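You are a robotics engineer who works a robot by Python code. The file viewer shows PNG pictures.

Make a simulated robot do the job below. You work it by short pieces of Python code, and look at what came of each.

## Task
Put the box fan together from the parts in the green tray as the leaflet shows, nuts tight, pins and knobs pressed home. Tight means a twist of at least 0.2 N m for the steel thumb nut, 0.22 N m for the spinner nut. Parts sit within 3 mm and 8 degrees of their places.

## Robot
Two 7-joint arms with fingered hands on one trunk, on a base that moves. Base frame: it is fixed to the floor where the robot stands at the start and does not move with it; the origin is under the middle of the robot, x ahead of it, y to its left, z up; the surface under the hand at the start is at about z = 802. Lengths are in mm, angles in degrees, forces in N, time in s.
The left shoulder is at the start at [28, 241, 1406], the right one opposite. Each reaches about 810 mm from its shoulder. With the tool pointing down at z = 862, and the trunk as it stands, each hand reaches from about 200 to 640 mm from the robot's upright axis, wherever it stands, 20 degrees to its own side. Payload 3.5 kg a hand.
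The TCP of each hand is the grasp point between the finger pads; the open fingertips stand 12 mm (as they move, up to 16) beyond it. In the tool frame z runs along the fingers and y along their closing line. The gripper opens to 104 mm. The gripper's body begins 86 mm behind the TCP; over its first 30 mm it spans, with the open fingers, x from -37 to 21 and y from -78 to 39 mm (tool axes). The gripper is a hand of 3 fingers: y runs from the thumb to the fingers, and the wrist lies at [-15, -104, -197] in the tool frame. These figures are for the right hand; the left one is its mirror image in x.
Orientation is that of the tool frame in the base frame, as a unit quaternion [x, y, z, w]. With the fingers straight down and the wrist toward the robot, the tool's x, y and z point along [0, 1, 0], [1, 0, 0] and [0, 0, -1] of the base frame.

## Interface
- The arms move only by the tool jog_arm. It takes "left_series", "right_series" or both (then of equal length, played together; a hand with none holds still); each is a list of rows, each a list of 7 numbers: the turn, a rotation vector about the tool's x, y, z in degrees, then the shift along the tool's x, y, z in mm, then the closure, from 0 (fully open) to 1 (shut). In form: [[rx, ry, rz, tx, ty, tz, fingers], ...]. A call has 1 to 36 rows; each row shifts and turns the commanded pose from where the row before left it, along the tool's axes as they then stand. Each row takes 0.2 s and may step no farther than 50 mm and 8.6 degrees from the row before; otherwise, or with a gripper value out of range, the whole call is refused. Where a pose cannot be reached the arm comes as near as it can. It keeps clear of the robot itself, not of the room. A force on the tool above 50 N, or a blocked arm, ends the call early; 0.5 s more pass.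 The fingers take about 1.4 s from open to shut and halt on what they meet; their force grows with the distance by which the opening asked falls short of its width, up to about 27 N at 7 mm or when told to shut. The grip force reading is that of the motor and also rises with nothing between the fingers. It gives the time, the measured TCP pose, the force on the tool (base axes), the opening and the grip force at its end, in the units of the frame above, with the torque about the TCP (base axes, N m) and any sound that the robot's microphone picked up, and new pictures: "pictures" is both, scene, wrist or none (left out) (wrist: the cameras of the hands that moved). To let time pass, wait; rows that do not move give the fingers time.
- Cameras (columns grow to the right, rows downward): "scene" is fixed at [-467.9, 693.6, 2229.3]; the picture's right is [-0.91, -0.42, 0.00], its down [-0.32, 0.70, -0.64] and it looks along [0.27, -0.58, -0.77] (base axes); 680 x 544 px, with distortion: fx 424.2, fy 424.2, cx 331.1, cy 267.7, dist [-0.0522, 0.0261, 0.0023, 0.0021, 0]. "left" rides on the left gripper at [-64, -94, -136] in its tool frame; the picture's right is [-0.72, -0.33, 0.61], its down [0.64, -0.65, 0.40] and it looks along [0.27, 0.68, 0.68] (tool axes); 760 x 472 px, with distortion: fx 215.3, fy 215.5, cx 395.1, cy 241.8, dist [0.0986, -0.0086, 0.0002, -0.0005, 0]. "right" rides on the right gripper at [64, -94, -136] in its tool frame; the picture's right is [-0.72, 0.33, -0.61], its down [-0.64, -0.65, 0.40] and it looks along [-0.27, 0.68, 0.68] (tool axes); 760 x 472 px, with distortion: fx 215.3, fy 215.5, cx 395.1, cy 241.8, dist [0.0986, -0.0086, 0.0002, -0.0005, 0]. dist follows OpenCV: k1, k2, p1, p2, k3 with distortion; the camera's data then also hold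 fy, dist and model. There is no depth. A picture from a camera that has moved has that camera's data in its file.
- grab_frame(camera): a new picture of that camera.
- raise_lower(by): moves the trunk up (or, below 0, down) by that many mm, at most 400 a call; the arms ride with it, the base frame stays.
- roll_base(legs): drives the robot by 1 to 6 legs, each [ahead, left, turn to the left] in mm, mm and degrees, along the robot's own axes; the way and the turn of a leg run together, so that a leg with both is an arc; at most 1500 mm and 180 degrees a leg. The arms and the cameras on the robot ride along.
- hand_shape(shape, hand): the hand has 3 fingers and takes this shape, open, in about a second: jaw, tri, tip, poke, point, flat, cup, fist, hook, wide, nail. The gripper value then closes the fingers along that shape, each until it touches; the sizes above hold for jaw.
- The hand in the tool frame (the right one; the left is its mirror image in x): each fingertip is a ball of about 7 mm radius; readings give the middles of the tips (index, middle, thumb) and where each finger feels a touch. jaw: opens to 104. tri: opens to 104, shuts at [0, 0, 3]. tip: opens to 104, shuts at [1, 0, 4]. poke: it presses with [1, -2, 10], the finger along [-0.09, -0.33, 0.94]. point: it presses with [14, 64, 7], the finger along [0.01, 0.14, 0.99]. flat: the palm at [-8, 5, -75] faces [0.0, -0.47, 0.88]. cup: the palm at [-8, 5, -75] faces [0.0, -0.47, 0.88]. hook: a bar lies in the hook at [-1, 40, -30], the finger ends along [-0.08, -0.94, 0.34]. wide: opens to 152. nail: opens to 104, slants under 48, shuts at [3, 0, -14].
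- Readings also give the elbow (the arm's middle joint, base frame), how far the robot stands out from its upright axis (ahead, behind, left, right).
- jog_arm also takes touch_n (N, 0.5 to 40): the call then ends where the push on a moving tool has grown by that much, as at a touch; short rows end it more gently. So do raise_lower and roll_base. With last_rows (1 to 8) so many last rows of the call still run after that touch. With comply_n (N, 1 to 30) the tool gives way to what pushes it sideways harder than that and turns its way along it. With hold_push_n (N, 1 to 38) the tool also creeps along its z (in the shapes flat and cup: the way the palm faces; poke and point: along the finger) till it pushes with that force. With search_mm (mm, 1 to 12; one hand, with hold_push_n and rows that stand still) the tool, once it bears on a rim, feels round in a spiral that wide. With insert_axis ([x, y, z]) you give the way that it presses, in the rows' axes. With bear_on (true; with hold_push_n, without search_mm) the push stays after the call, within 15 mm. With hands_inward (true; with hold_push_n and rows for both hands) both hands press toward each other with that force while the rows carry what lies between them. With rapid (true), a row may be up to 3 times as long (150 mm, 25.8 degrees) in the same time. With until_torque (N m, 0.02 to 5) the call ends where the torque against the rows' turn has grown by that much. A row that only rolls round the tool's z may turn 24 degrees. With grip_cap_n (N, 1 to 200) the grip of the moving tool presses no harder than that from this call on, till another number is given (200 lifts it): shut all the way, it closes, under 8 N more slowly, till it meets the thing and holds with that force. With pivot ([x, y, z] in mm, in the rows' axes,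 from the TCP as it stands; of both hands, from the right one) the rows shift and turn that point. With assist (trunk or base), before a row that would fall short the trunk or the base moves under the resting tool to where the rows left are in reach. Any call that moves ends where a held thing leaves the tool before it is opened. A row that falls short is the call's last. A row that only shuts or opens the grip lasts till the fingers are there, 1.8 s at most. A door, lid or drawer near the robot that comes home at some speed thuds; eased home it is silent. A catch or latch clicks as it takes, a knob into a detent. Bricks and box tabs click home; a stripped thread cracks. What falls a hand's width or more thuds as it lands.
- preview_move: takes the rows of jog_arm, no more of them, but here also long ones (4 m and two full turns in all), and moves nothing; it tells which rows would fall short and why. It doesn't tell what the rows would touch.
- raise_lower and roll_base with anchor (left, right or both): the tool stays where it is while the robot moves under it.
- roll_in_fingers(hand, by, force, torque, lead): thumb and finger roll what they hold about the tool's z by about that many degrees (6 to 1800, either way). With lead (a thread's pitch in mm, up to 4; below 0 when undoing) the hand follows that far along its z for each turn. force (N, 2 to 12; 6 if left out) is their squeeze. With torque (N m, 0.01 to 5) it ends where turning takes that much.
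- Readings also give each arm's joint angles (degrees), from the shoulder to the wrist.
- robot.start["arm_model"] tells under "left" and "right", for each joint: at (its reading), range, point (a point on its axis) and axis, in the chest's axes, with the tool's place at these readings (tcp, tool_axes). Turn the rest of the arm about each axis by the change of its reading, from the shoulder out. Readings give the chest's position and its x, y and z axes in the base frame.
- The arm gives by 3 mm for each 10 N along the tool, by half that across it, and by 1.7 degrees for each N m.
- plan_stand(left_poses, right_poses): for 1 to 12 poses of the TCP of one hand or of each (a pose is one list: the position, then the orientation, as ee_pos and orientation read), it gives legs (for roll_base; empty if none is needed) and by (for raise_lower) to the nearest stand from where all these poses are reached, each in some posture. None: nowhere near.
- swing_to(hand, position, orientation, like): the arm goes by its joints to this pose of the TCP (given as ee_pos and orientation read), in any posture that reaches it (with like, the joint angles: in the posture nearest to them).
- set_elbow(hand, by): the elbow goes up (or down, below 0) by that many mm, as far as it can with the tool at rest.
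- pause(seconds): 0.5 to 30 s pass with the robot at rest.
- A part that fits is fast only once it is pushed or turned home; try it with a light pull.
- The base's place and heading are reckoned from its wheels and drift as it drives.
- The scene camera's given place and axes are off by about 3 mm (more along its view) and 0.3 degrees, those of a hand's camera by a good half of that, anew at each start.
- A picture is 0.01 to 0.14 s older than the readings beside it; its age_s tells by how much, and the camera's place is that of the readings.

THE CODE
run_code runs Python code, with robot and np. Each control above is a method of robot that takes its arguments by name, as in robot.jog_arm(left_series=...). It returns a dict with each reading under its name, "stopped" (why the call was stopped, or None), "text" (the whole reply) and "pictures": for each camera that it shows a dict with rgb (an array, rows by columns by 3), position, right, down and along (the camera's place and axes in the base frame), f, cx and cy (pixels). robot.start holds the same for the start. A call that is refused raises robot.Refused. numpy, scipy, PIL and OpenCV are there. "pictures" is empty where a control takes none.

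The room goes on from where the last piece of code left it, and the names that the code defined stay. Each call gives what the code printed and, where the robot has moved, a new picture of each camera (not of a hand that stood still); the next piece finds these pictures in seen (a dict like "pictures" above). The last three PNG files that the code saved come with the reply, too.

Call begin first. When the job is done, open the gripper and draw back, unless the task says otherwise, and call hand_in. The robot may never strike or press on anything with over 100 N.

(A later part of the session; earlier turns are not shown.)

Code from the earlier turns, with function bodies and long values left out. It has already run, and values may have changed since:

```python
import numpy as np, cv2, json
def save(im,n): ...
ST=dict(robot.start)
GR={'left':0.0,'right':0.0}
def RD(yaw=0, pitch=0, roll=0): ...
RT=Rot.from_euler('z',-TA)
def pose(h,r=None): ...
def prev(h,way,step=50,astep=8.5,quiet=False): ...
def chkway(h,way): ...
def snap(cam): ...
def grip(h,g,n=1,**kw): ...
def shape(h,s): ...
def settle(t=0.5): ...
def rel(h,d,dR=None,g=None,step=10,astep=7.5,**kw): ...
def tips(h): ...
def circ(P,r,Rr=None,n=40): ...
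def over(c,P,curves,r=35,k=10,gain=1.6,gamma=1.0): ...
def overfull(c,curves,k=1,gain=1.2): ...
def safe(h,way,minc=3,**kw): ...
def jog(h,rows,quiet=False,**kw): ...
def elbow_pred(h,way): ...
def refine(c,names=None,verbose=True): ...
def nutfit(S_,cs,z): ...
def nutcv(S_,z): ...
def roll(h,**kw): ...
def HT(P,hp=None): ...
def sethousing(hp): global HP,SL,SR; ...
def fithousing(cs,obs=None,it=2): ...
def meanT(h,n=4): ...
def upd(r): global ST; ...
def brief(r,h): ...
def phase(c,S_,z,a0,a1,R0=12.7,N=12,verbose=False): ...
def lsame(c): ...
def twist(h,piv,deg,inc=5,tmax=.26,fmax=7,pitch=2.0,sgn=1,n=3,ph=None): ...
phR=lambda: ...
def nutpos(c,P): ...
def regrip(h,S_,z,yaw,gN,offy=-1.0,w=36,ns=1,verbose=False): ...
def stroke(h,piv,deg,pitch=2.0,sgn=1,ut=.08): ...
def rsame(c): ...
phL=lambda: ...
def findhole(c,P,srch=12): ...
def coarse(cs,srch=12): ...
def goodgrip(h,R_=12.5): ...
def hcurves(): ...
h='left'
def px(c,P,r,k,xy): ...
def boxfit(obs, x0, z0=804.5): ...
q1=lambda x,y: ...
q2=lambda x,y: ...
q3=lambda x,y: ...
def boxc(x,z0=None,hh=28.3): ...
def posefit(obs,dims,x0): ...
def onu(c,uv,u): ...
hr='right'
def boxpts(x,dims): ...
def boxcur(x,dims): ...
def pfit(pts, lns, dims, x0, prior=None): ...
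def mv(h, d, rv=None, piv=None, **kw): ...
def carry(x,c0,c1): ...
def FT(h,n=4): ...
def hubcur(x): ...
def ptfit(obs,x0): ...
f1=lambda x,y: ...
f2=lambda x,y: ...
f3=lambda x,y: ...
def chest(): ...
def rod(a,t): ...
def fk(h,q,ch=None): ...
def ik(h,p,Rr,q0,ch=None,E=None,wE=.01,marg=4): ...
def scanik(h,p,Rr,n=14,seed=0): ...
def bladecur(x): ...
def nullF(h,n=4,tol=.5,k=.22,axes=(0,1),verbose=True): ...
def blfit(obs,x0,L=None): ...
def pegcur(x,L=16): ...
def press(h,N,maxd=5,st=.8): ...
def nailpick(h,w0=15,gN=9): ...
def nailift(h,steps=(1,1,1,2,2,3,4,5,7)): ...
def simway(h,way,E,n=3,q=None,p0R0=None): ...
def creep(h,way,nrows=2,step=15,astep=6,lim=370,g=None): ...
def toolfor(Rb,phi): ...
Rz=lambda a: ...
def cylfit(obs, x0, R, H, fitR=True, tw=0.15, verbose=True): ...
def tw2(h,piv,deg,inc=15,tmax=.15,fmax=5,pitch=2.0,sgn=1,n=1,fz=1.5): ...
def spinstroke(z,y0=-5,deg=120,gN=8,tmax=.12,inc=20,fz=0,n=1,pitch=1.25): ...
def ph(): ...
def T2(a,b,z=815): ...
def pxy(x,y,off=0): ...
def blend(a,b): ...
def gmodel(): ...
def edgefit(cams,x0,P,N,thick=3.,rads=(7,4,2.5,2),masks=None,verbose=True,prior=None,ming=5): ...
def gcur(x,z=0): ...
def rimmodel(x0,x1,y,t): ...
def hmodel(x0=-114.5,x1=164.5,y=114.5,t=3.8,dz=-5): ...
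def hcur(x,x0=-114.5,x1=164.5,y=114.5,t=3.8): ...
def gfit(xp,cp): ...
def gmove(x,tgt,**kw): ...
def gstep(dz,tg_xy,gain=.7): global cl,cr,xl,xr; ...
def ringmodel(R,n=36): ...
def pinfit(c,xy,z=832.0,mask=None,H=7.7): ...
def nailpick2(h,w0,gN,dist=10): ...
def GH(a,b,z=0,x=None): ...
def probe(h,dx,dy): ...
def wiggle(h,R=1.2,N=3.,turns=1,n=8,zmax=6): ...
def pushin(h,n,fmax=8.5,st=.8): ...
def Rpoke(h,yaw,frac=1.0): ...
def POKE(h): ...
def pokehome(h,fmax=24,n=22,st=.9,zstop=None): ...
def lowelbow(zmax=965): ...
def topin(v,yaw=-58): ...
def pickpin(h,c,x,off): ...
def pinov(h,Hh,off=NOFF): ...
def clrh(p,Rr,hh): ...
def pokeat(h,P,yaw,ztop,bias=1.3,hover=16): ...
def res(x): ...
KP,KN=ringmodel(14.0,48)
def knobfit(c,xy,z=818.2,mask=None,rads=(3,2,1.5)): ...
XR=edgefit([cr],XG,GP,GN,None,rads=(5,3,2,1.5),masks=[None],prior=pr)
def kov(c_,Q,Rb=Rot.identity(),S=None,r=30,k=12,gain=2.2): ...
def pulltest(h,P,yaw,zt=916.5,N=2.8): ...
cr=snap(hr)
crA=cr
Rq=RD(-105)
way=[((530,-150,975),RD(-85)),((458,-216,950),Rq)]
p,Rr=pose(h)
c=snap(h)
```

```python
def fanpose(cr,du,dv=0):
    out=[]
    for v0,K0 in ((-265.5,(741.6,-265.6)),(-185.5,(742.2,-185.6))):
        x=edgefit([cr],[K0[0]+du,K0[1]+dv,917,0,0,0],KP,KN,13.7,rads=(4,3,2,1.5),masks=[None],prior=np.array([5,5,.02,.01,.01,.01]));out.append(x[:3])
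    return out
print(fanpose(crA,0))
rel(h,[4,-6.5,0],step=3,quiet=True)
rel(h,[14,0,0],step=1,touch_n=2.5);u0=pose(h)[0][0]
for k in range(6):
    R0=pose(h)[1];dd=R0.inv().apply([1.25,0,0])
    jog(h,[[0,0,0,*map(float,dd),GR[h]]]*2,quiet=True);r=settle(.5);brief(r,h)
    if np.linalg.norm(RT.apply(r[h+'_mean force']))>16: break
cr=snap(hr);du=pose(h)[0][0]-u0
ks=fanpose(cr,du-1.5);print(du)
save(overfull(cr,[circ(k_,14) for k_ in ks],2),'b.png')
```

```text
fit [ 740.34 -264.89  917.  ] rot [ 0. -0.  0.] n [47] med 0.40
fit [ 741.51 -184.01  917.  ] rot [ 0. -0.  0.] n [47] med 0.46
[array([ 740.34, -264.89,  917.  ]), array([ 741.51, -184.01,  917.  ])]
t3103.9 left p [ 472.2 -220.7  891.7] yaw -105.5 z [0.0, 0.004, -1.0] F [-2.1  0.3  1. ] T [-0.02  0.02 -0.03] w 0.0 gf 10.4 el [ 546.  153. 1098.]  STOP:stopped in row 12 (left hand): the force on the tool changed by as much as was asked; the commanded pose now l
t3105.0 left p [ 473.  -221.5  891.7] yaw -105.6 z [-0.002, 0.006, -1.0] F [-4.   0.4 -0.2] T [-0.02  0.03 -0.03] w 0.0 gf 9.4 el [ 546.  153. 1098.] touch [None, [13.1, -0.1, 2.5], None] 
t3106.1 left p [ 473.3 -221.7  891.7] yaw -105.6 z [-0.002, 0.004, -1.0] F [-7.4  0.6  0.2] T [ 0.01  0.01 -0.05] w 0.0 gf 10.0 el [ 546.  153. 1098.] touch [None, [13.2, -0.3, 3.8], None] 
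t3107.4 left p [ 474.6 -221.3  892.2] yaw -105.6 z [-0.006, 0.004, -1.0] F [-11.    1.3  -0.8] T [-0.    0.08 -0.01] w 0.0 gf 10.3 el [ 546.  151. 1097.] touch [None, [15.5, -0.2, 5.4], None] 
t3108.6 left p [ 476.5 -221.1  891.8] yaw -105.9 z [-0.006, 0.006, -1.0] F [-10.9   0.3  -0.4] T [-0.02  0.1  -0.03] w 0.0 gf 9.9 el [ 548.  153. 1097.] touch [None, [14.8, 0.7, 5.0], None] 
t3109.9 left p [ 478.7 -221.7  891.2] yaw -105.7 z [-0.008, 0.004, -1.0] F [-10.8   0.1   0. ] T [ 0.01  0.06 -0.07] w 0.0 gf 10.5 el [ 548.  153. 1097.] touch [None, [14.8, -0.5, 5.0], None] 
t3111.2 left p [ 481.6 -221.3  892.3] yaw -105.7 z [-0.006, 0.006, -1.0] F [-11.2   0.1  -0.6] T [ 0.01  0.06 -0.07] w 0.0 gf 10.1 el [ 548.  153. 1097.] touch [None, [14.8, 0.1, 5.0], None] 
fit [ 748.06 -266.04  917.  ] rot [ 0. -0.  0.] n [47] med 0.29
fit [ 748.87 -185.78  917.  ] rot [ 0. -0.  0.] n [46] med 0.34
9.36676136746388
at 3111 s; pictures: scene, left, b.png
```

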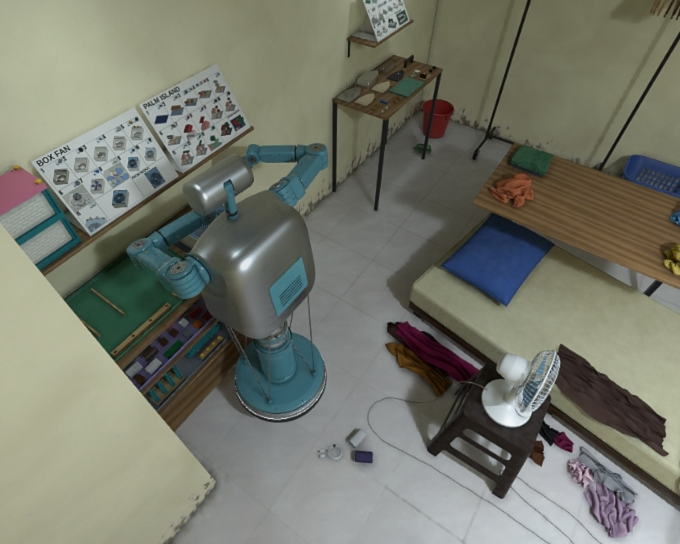

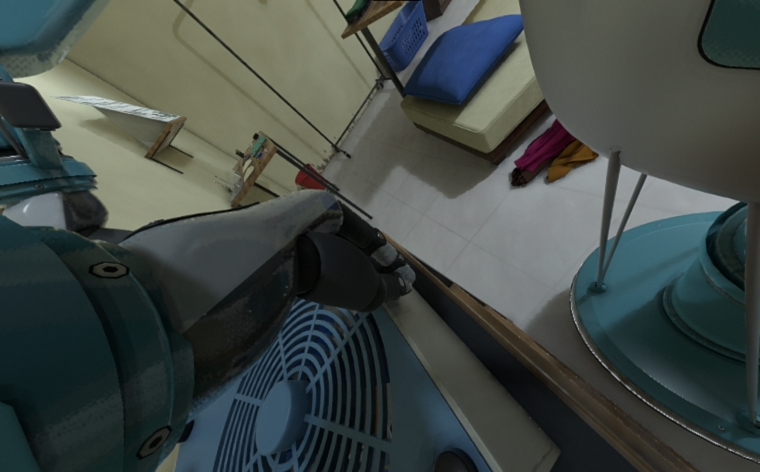

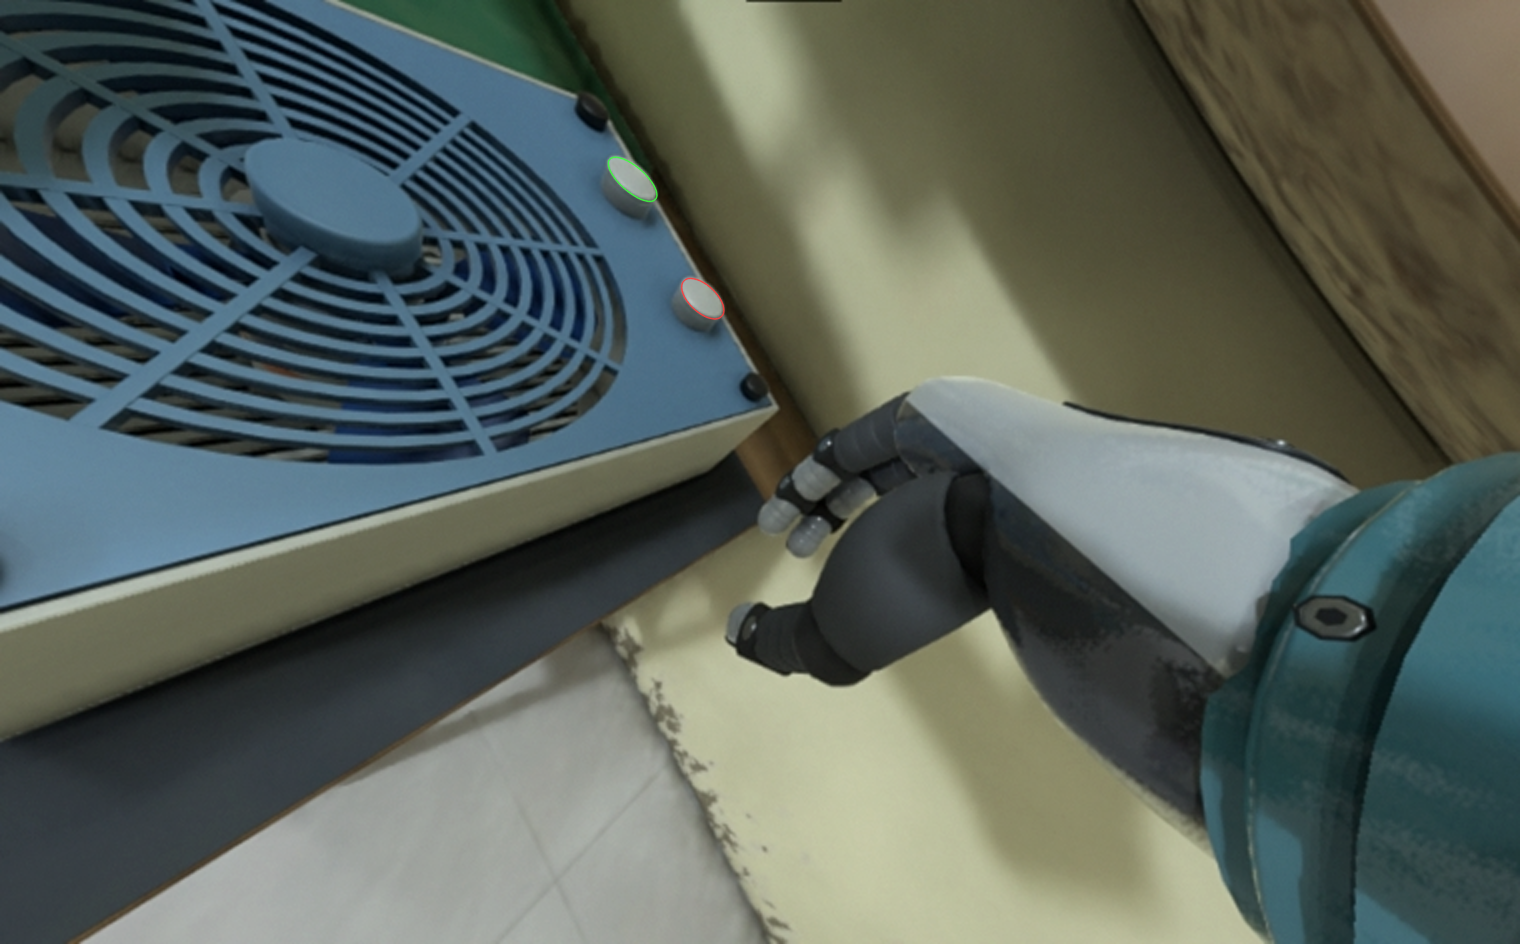

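```python
for k in range(7):
    R0=pose(h)[1];dd=R0.inv().apply([1.05,.1,0])
    jog(h,[[0,0,0,*map(float,dd),GR[h]]]*3,quiet=True);r=settle(.5);brief(r,h)
    if np.linalg.norm(RT.apply(r[h+'_mean force']))>16: break
rel(h,[-6,0,0],step=1.5,quiet=True);rel(h,[-10,0,0],step=3)
settle(.6);cr=snap(hr)
ks=fanpose(cr,29,0)
save(overfull(cr,[circ(k_,14) for k_ in ks],2),'b.png')
```

```text
t3112.8 left p [ 485.1 -221.   892.3] yaw -105.7 z [-0.006, 0.006, -1.0] F [-11.1  -0.4  -0.3] T [-0.02  0.09 -0.04] w 0.0 gf 9.8 el [ 549.  155. 1092.] touch [None, [16.1, -0.2, 6.1], None] 
t3114.4 left p [ 488.7 -222.   892.8] yaw -105.9 z [-0.008, 0.004, -1.0] F [-10.3   0.2  -1.4] T [-0.02  0.08 -0.05] w 0.0 gf 10.2 el [ 549.  157. 1095.] touch [None, [14.2, -0.2, 6.4], None] 
t3115.9 left p [ 492.4 -221.3  892.1] yaw -105.9 z [-0.008, 0.004, -1.0] F [-10.2  -0.5  -0.7] T [-0.01  0.07 -0.08] w 0.0 gf 9.6 el [ 551.  157. 1094.] touch [None, [14.3, 0.1, 6.1], None] 
t3117.4 left p [ 495.3 -218.7  891.8] yaw -105.7 z [-0.006, 0.006, -1.0] F [-10.8   0.1  -0.4] T [ 0.01  0.07 -0.07] w 0.0 gf 9.8 el [ 548.  158. 1096.] touch [None, [14.5, -0.3, 6.2], None] 
t3118.9 left p [ 497.9 -219.8  891.5] yaw -105.9 z [-0.004, 0.004, -1.0] F [-10.5   0.2  -0.9] T [ 0.02  0.03 -0.07] w 0.0 gf 9.7 el [ 548.  158. 1096.] touch [None, [14.6, 0.0, 6.1], None] 
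t3120.4 left p [ 502.  -219.8  891. ] yaw -105.7 z [-0.006, 0.002, -1.0] F [-10.6  -0.6  -0.4] T [-0.    0.06 -0.08] w 0.0 gf 10.0 el [ 550.  153. 1098.] touch [None, [15.3, 0.1, 6.6], None] 
t3121.8 left p [ 504.6 -218.8  892.8] yaw -105.7 z [-0.006, 0.002, -1.0] F [-10.6  -0.6  -0.4] T [ 0.02  0.04 -0.06] w 0.0 gf 10.6 el [ 550.  153. 1098.] touch [None, [14.9, -0.2, 5.9], None] 
t3124.0 left p [ 494.3 -218.8  892.4] yaw -105.5 z [0.002, 0.006, -1.0] F [0.4 0.4 0.2] T [-0.02 -0.03  0.03] w 0.0 gf 10.0 el [ 547.  157. 1094.]  
fit [ 768.73 -266.79  917.  ] rot [ 0. -0.  0.] n [46] med 0.35
fit [ 770.04 -186.82  917.  ] rot [ 0. -0.  0.] n [46] med 0.42
at 3125 s; pictures: scene, left, b.png
```

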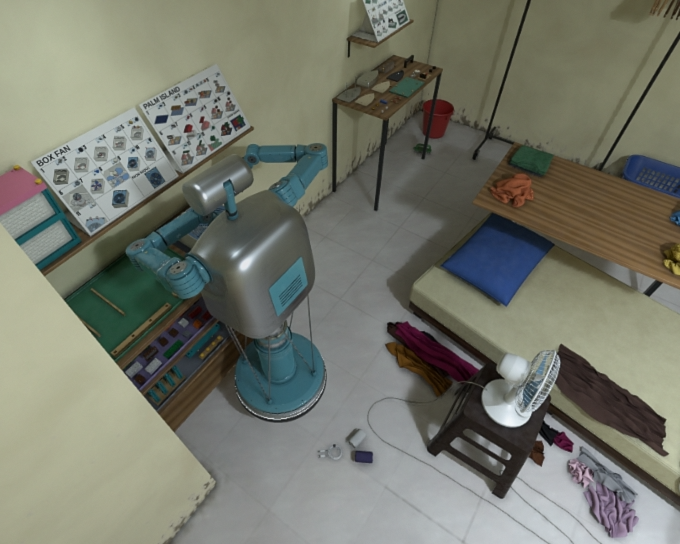

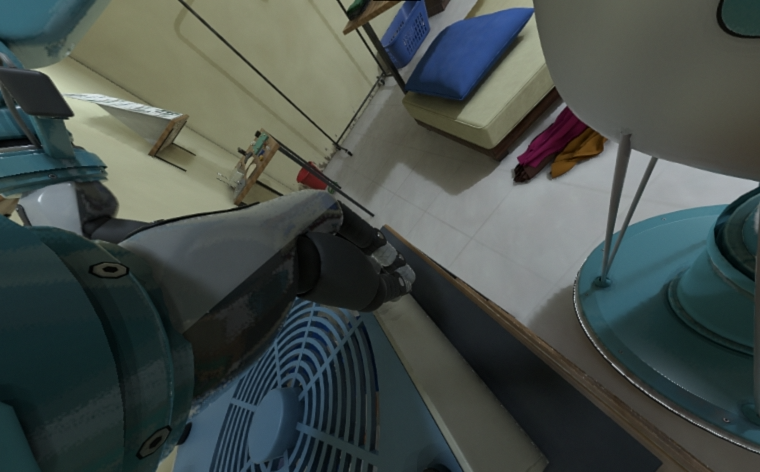

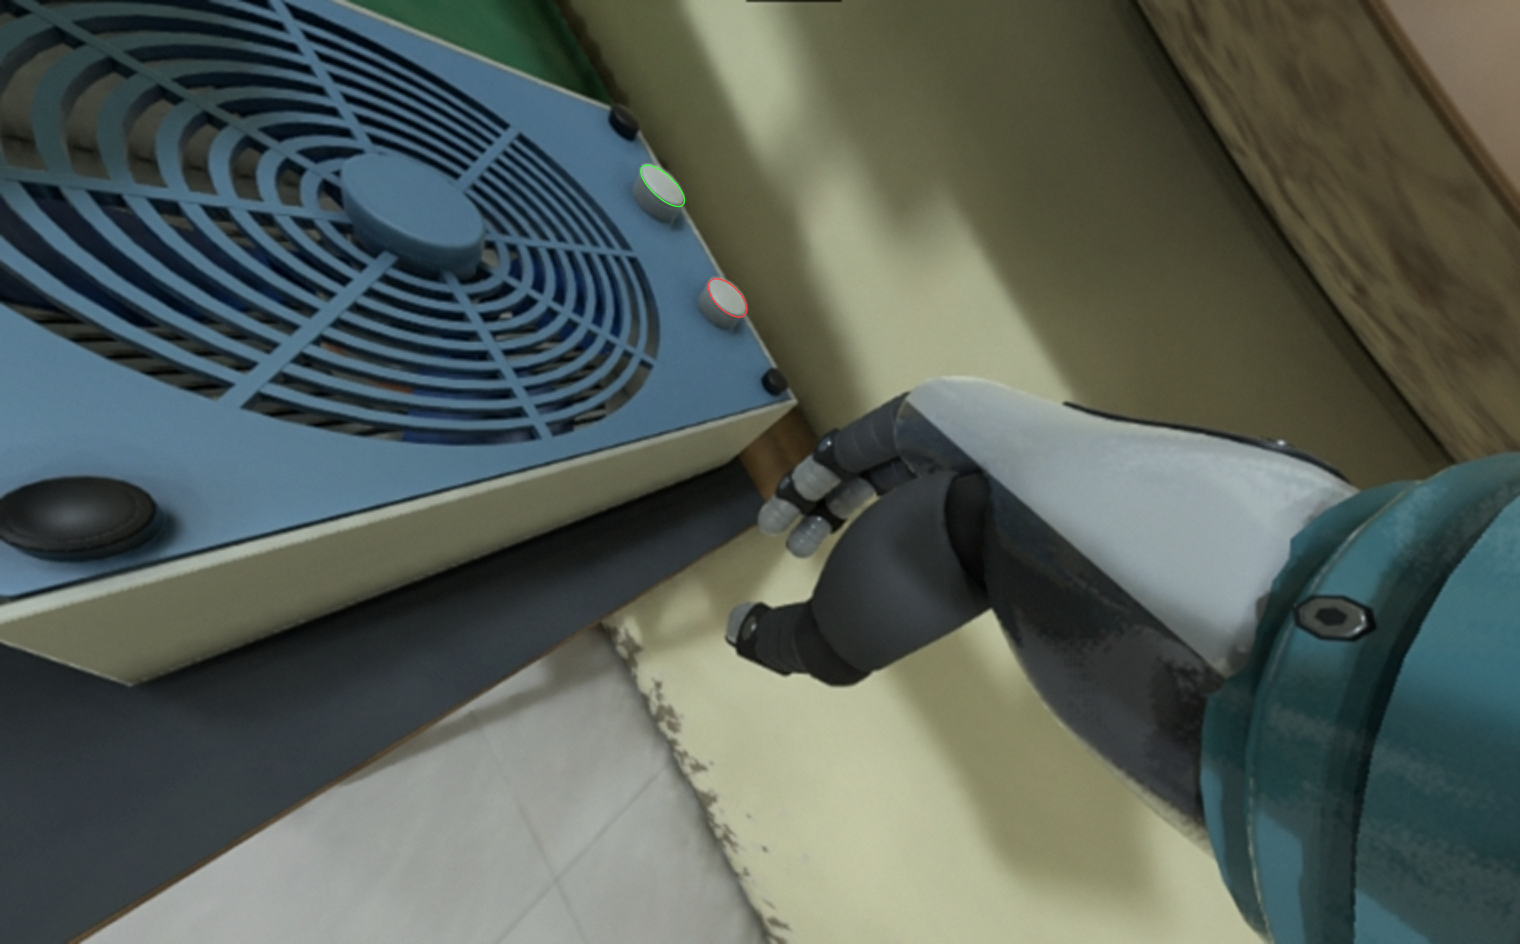

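```python
rel(h,[-3,0,75],step=10)
way=[((540,-150,985),RD(-80)),((610,-110,985),RD(-50))]
print(prev(h,way),chkway(h,way))
creep(h,way,4,20,7,378)
settle(.6);c=snap(h);cr=snap(hr)
XE=np.array([631.6,-224.4,901.2,0,0,-.9])
ims=[over(c,GH(a,b,5,XE),[],r,360//(2*r),1.6) for a,b,r in [(-98,98,30),(-98,-98,30),(148,98,15),(148,-98,15)]]
ims2=[over(c,GH(138,s,8,XE),[],20,9,1.4) for s in (40,-40)]+[over(cr,GH(138,s,8,XE),[],20,9,1.4) for s in (40,-40)]
save(np.vstack([np.hstack(ims),np.hstack(ims2)]),'a.png');save(overfull(c,[],2,1.2),'b.png')
```

```text
t3126.6 left p [ 490.3 -218.3  966.7] yaw -105.5 z [0.0, 0.006, -1.0] F [-0.7  0.5 -0.4] T [-0.01  0.03  0.01] w 0.0 gf 10.3 el [ 559.  156. 1135.]  
True 87.011497574515
   [ 530. -163.  982.] el [ 559.  218. 1148.] [ 90.  12. -84. 114.  74. -61.  18.]
   [ 582. -126.  986.] el [ 554.  251. 1153.] [ 91.  18. -83. 117.  63. -68.  39.]
   [ 611. -111.  985.] el [ 550.  255. 1154.] [ 91.  20. -84. 116.  59. -71.  48.]
at 3130 s; pictures: scene, left, a.png, b.png
```

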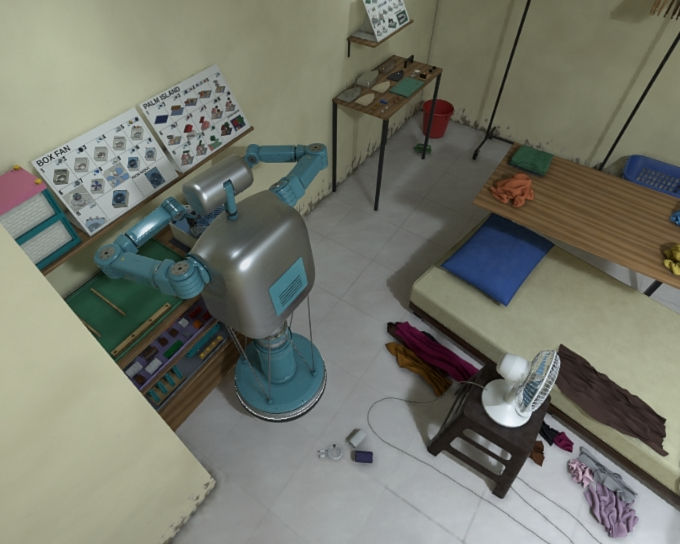

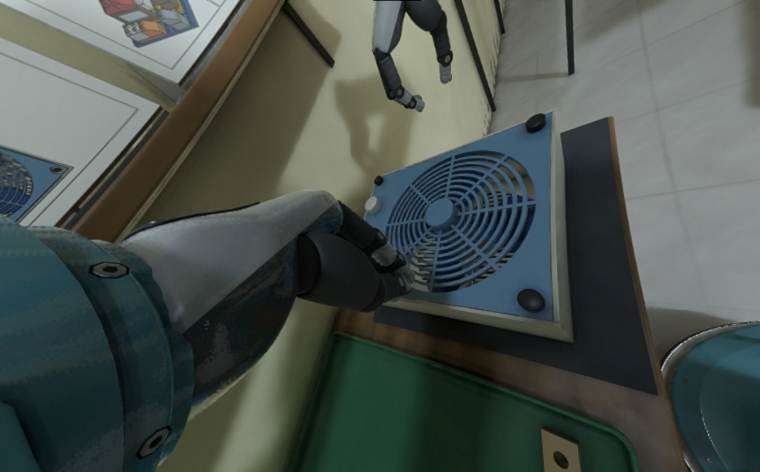

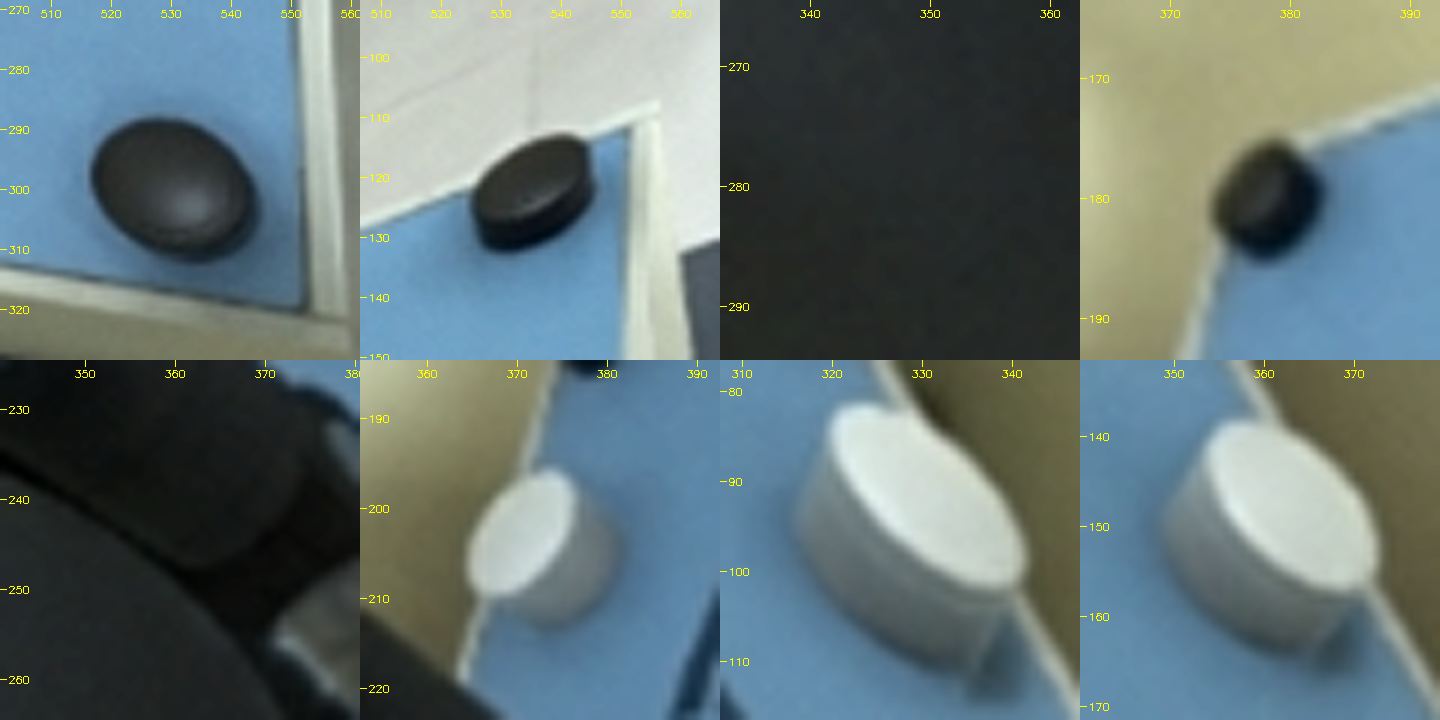

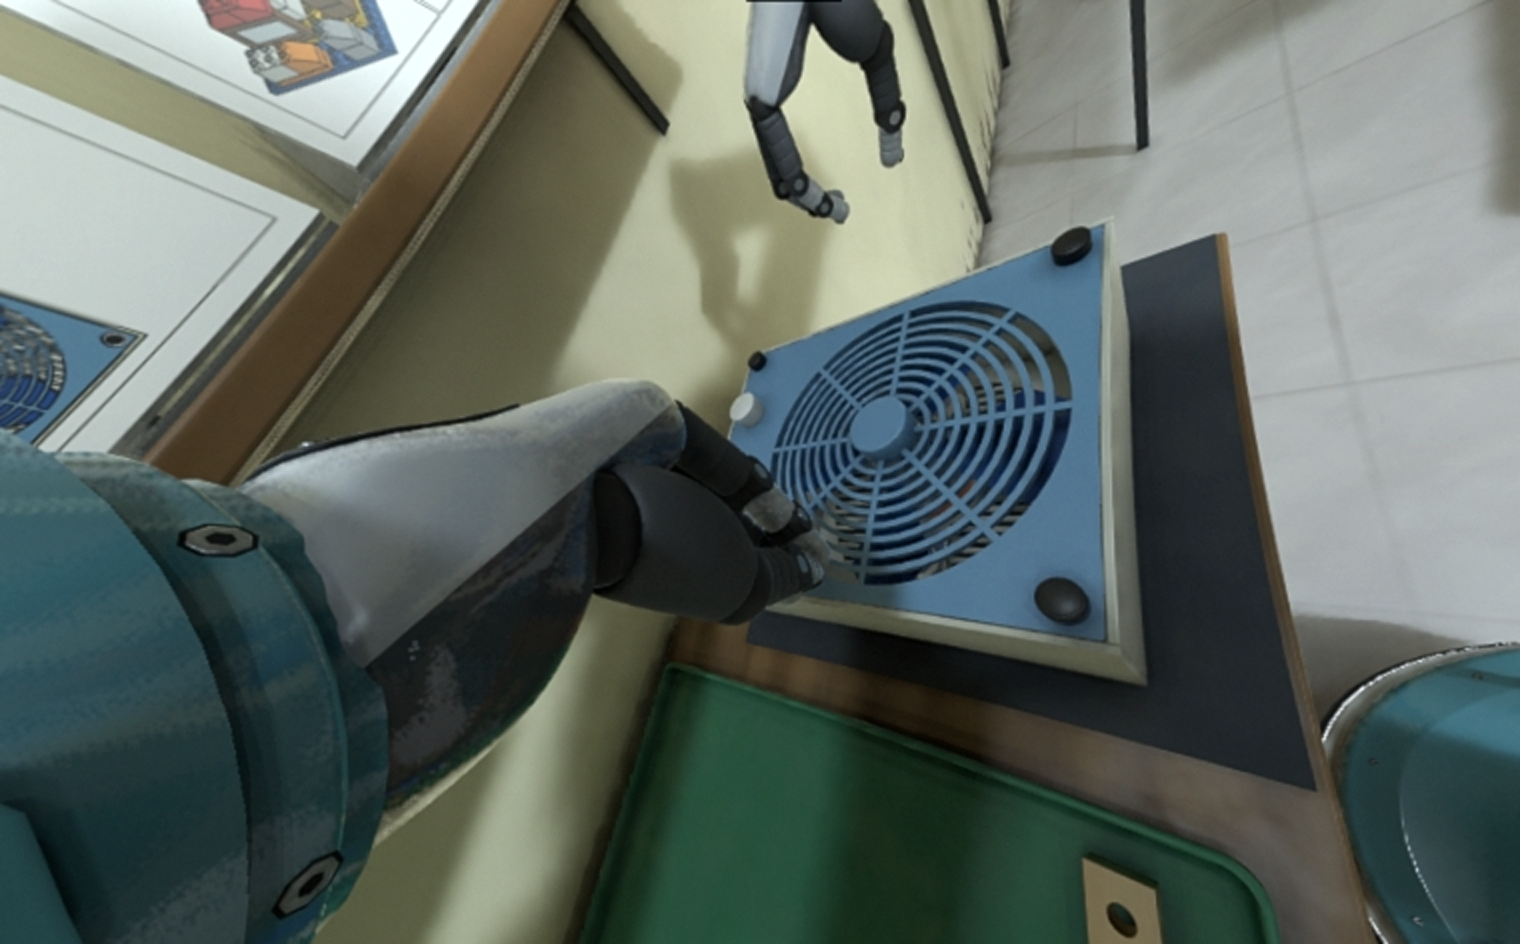

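```python
creep(h,[((610,-60,980),RD(-40))],4,20,7,378);lowelbow(975)
way=[((600,70,965),RD(-25))];print(prev(h,way),chkway(h,way))
creep(h,way,3,16,6,372)
shape(h,'jaw')
way=[((610,-500,985),RD(25))];print(prev(hr,way),chkway(hr,way))
safe(hr,way,step=16);shape(hr,'jaw')
settle(1.0);brief(ST,h);brief(ST,hr)
c=snap(h);cr=snap(hr);save(overfull(c,[],2,1.4),'a.png');save(overfull(cr,[],2,1.2),'b.png')
```

```text
[610. -58. 981.] el [ 540.  302. 1149.] [ 90.  28. -83. 124.  54. -76.  58.]
  elbow [480. 211. 980.]
True 87.25115593140977
   [607. -17. 976.] el [479. 266. 992.] [  52.   20.  -45.  130.   37. -104.   35.]
   [603.  26. 970.] el [463. 308. 999.] [  51.   28.  -44.  135.   40. -102.   39.]
   [599.  69. 965.] el [ 437.  344. 1002.] [  47.   36.  -39.  139.   41. -102.   40.]
True 66.72780906444292
t3139.0 right p [ 610.6 -499.5  986.9] yaw 25.0 z [0.006, -0.001, -1.0] F [ 0.1  0.6 -0.6] T [ 0.02 -0.01  0.01] w 31.2 gf 0.0 el [ 243. -596. 1209.]  
t3140.9 left p [599.5  68.7 965.2] yaw -25.3 z [-0.001, 0.002, -1.0] F [ 0.2 -0.5 -0.1] T [ 0.04 -0.01 -0.03] w 98.5 gf 0.0 el [ 438.  343. 1000.]  
t3140.9 right p [ 610.6 -499.2  986.8] yaw 24.9 z [0.006, -0.001, -1.0] F [-0.  -0.2  0. ] T [0.02 0.03 0.02] w 104.0 gf 0.1 el [ 246. -600. 1209.]
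at 3141 s; pictures: scene, right, left, a.png, b.png
```

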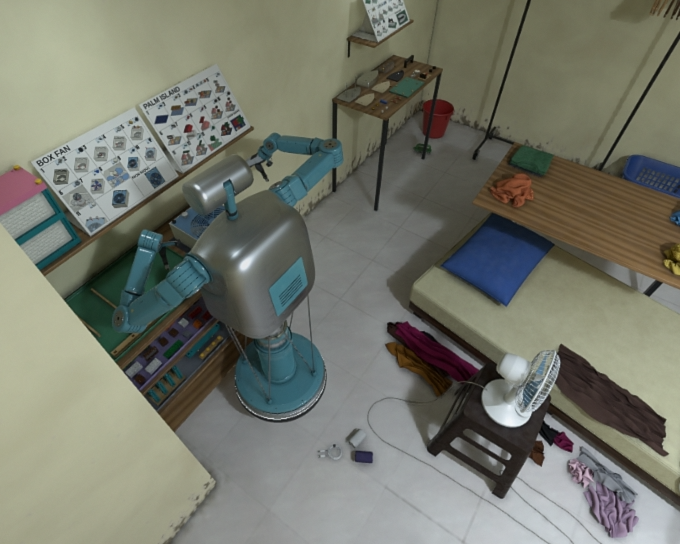

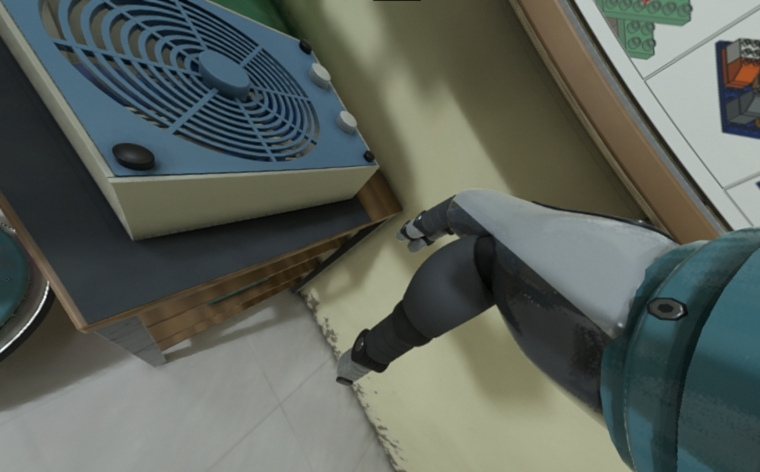

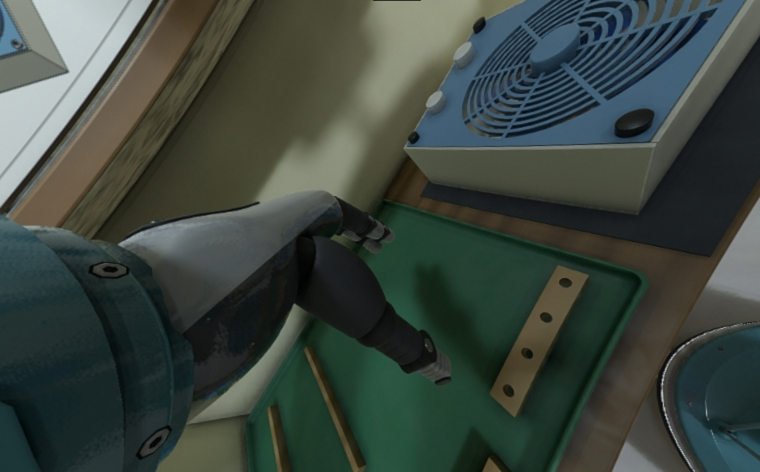

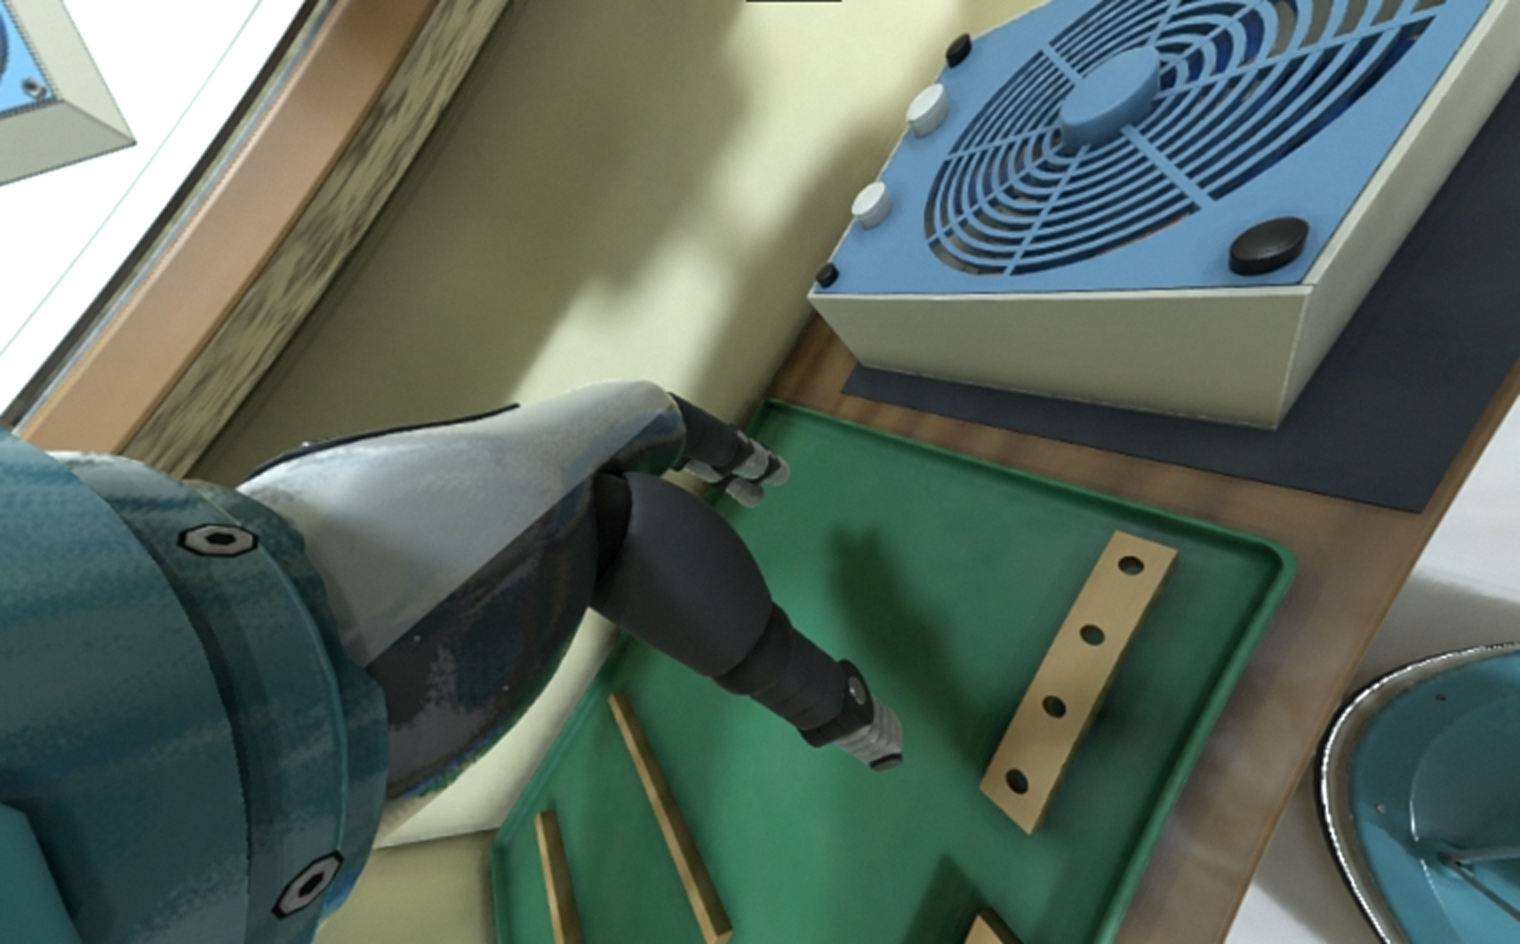

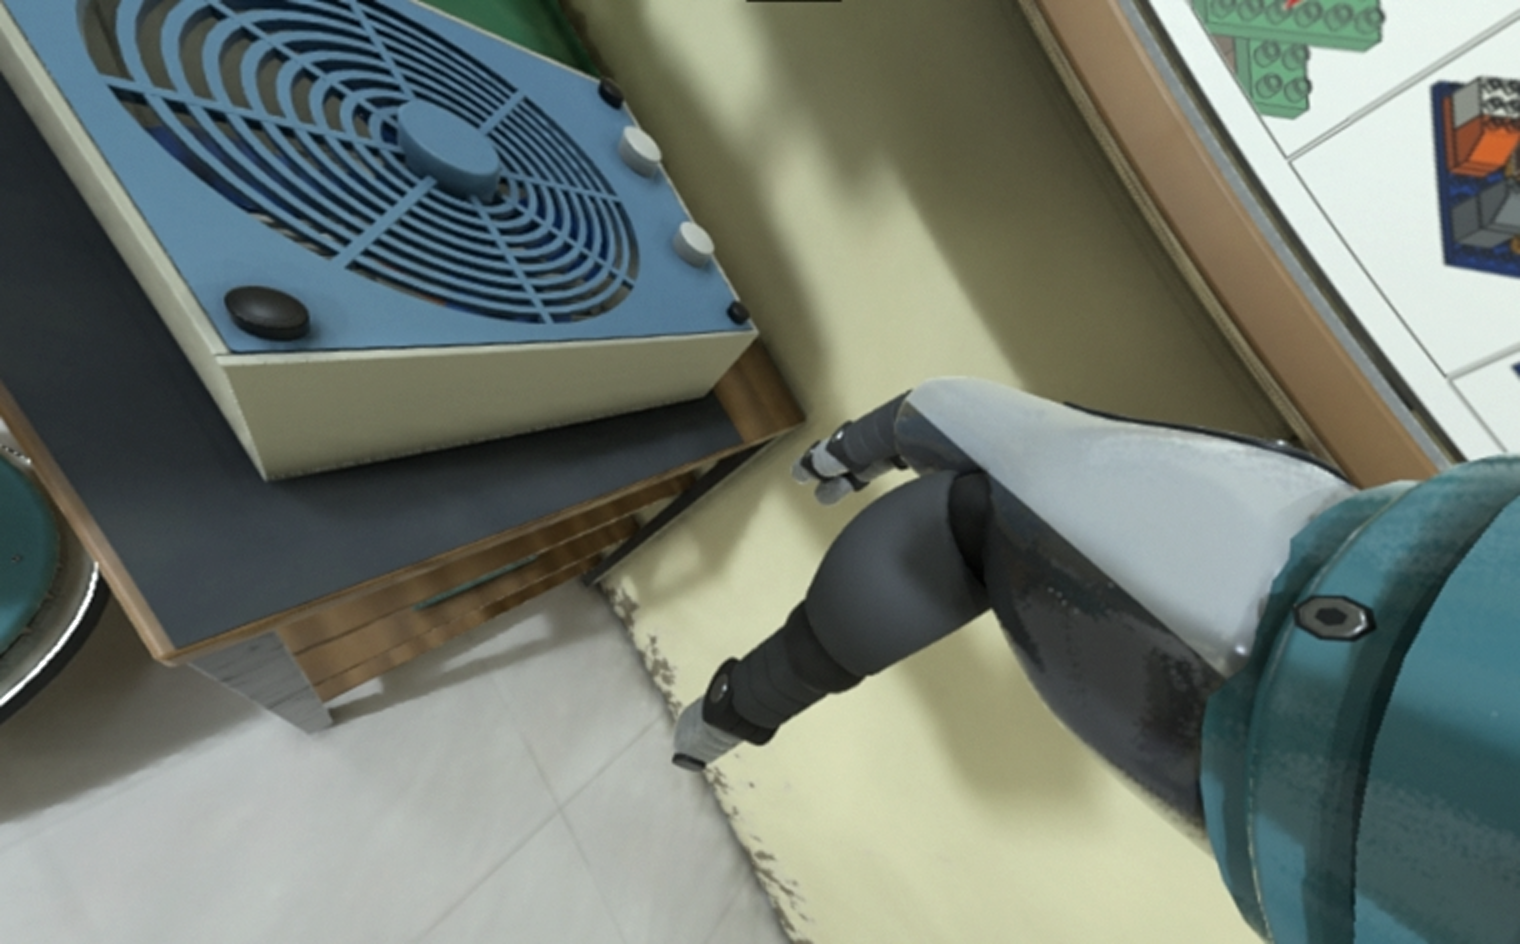

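Request:
hand_in()

```text
Handed in.
```

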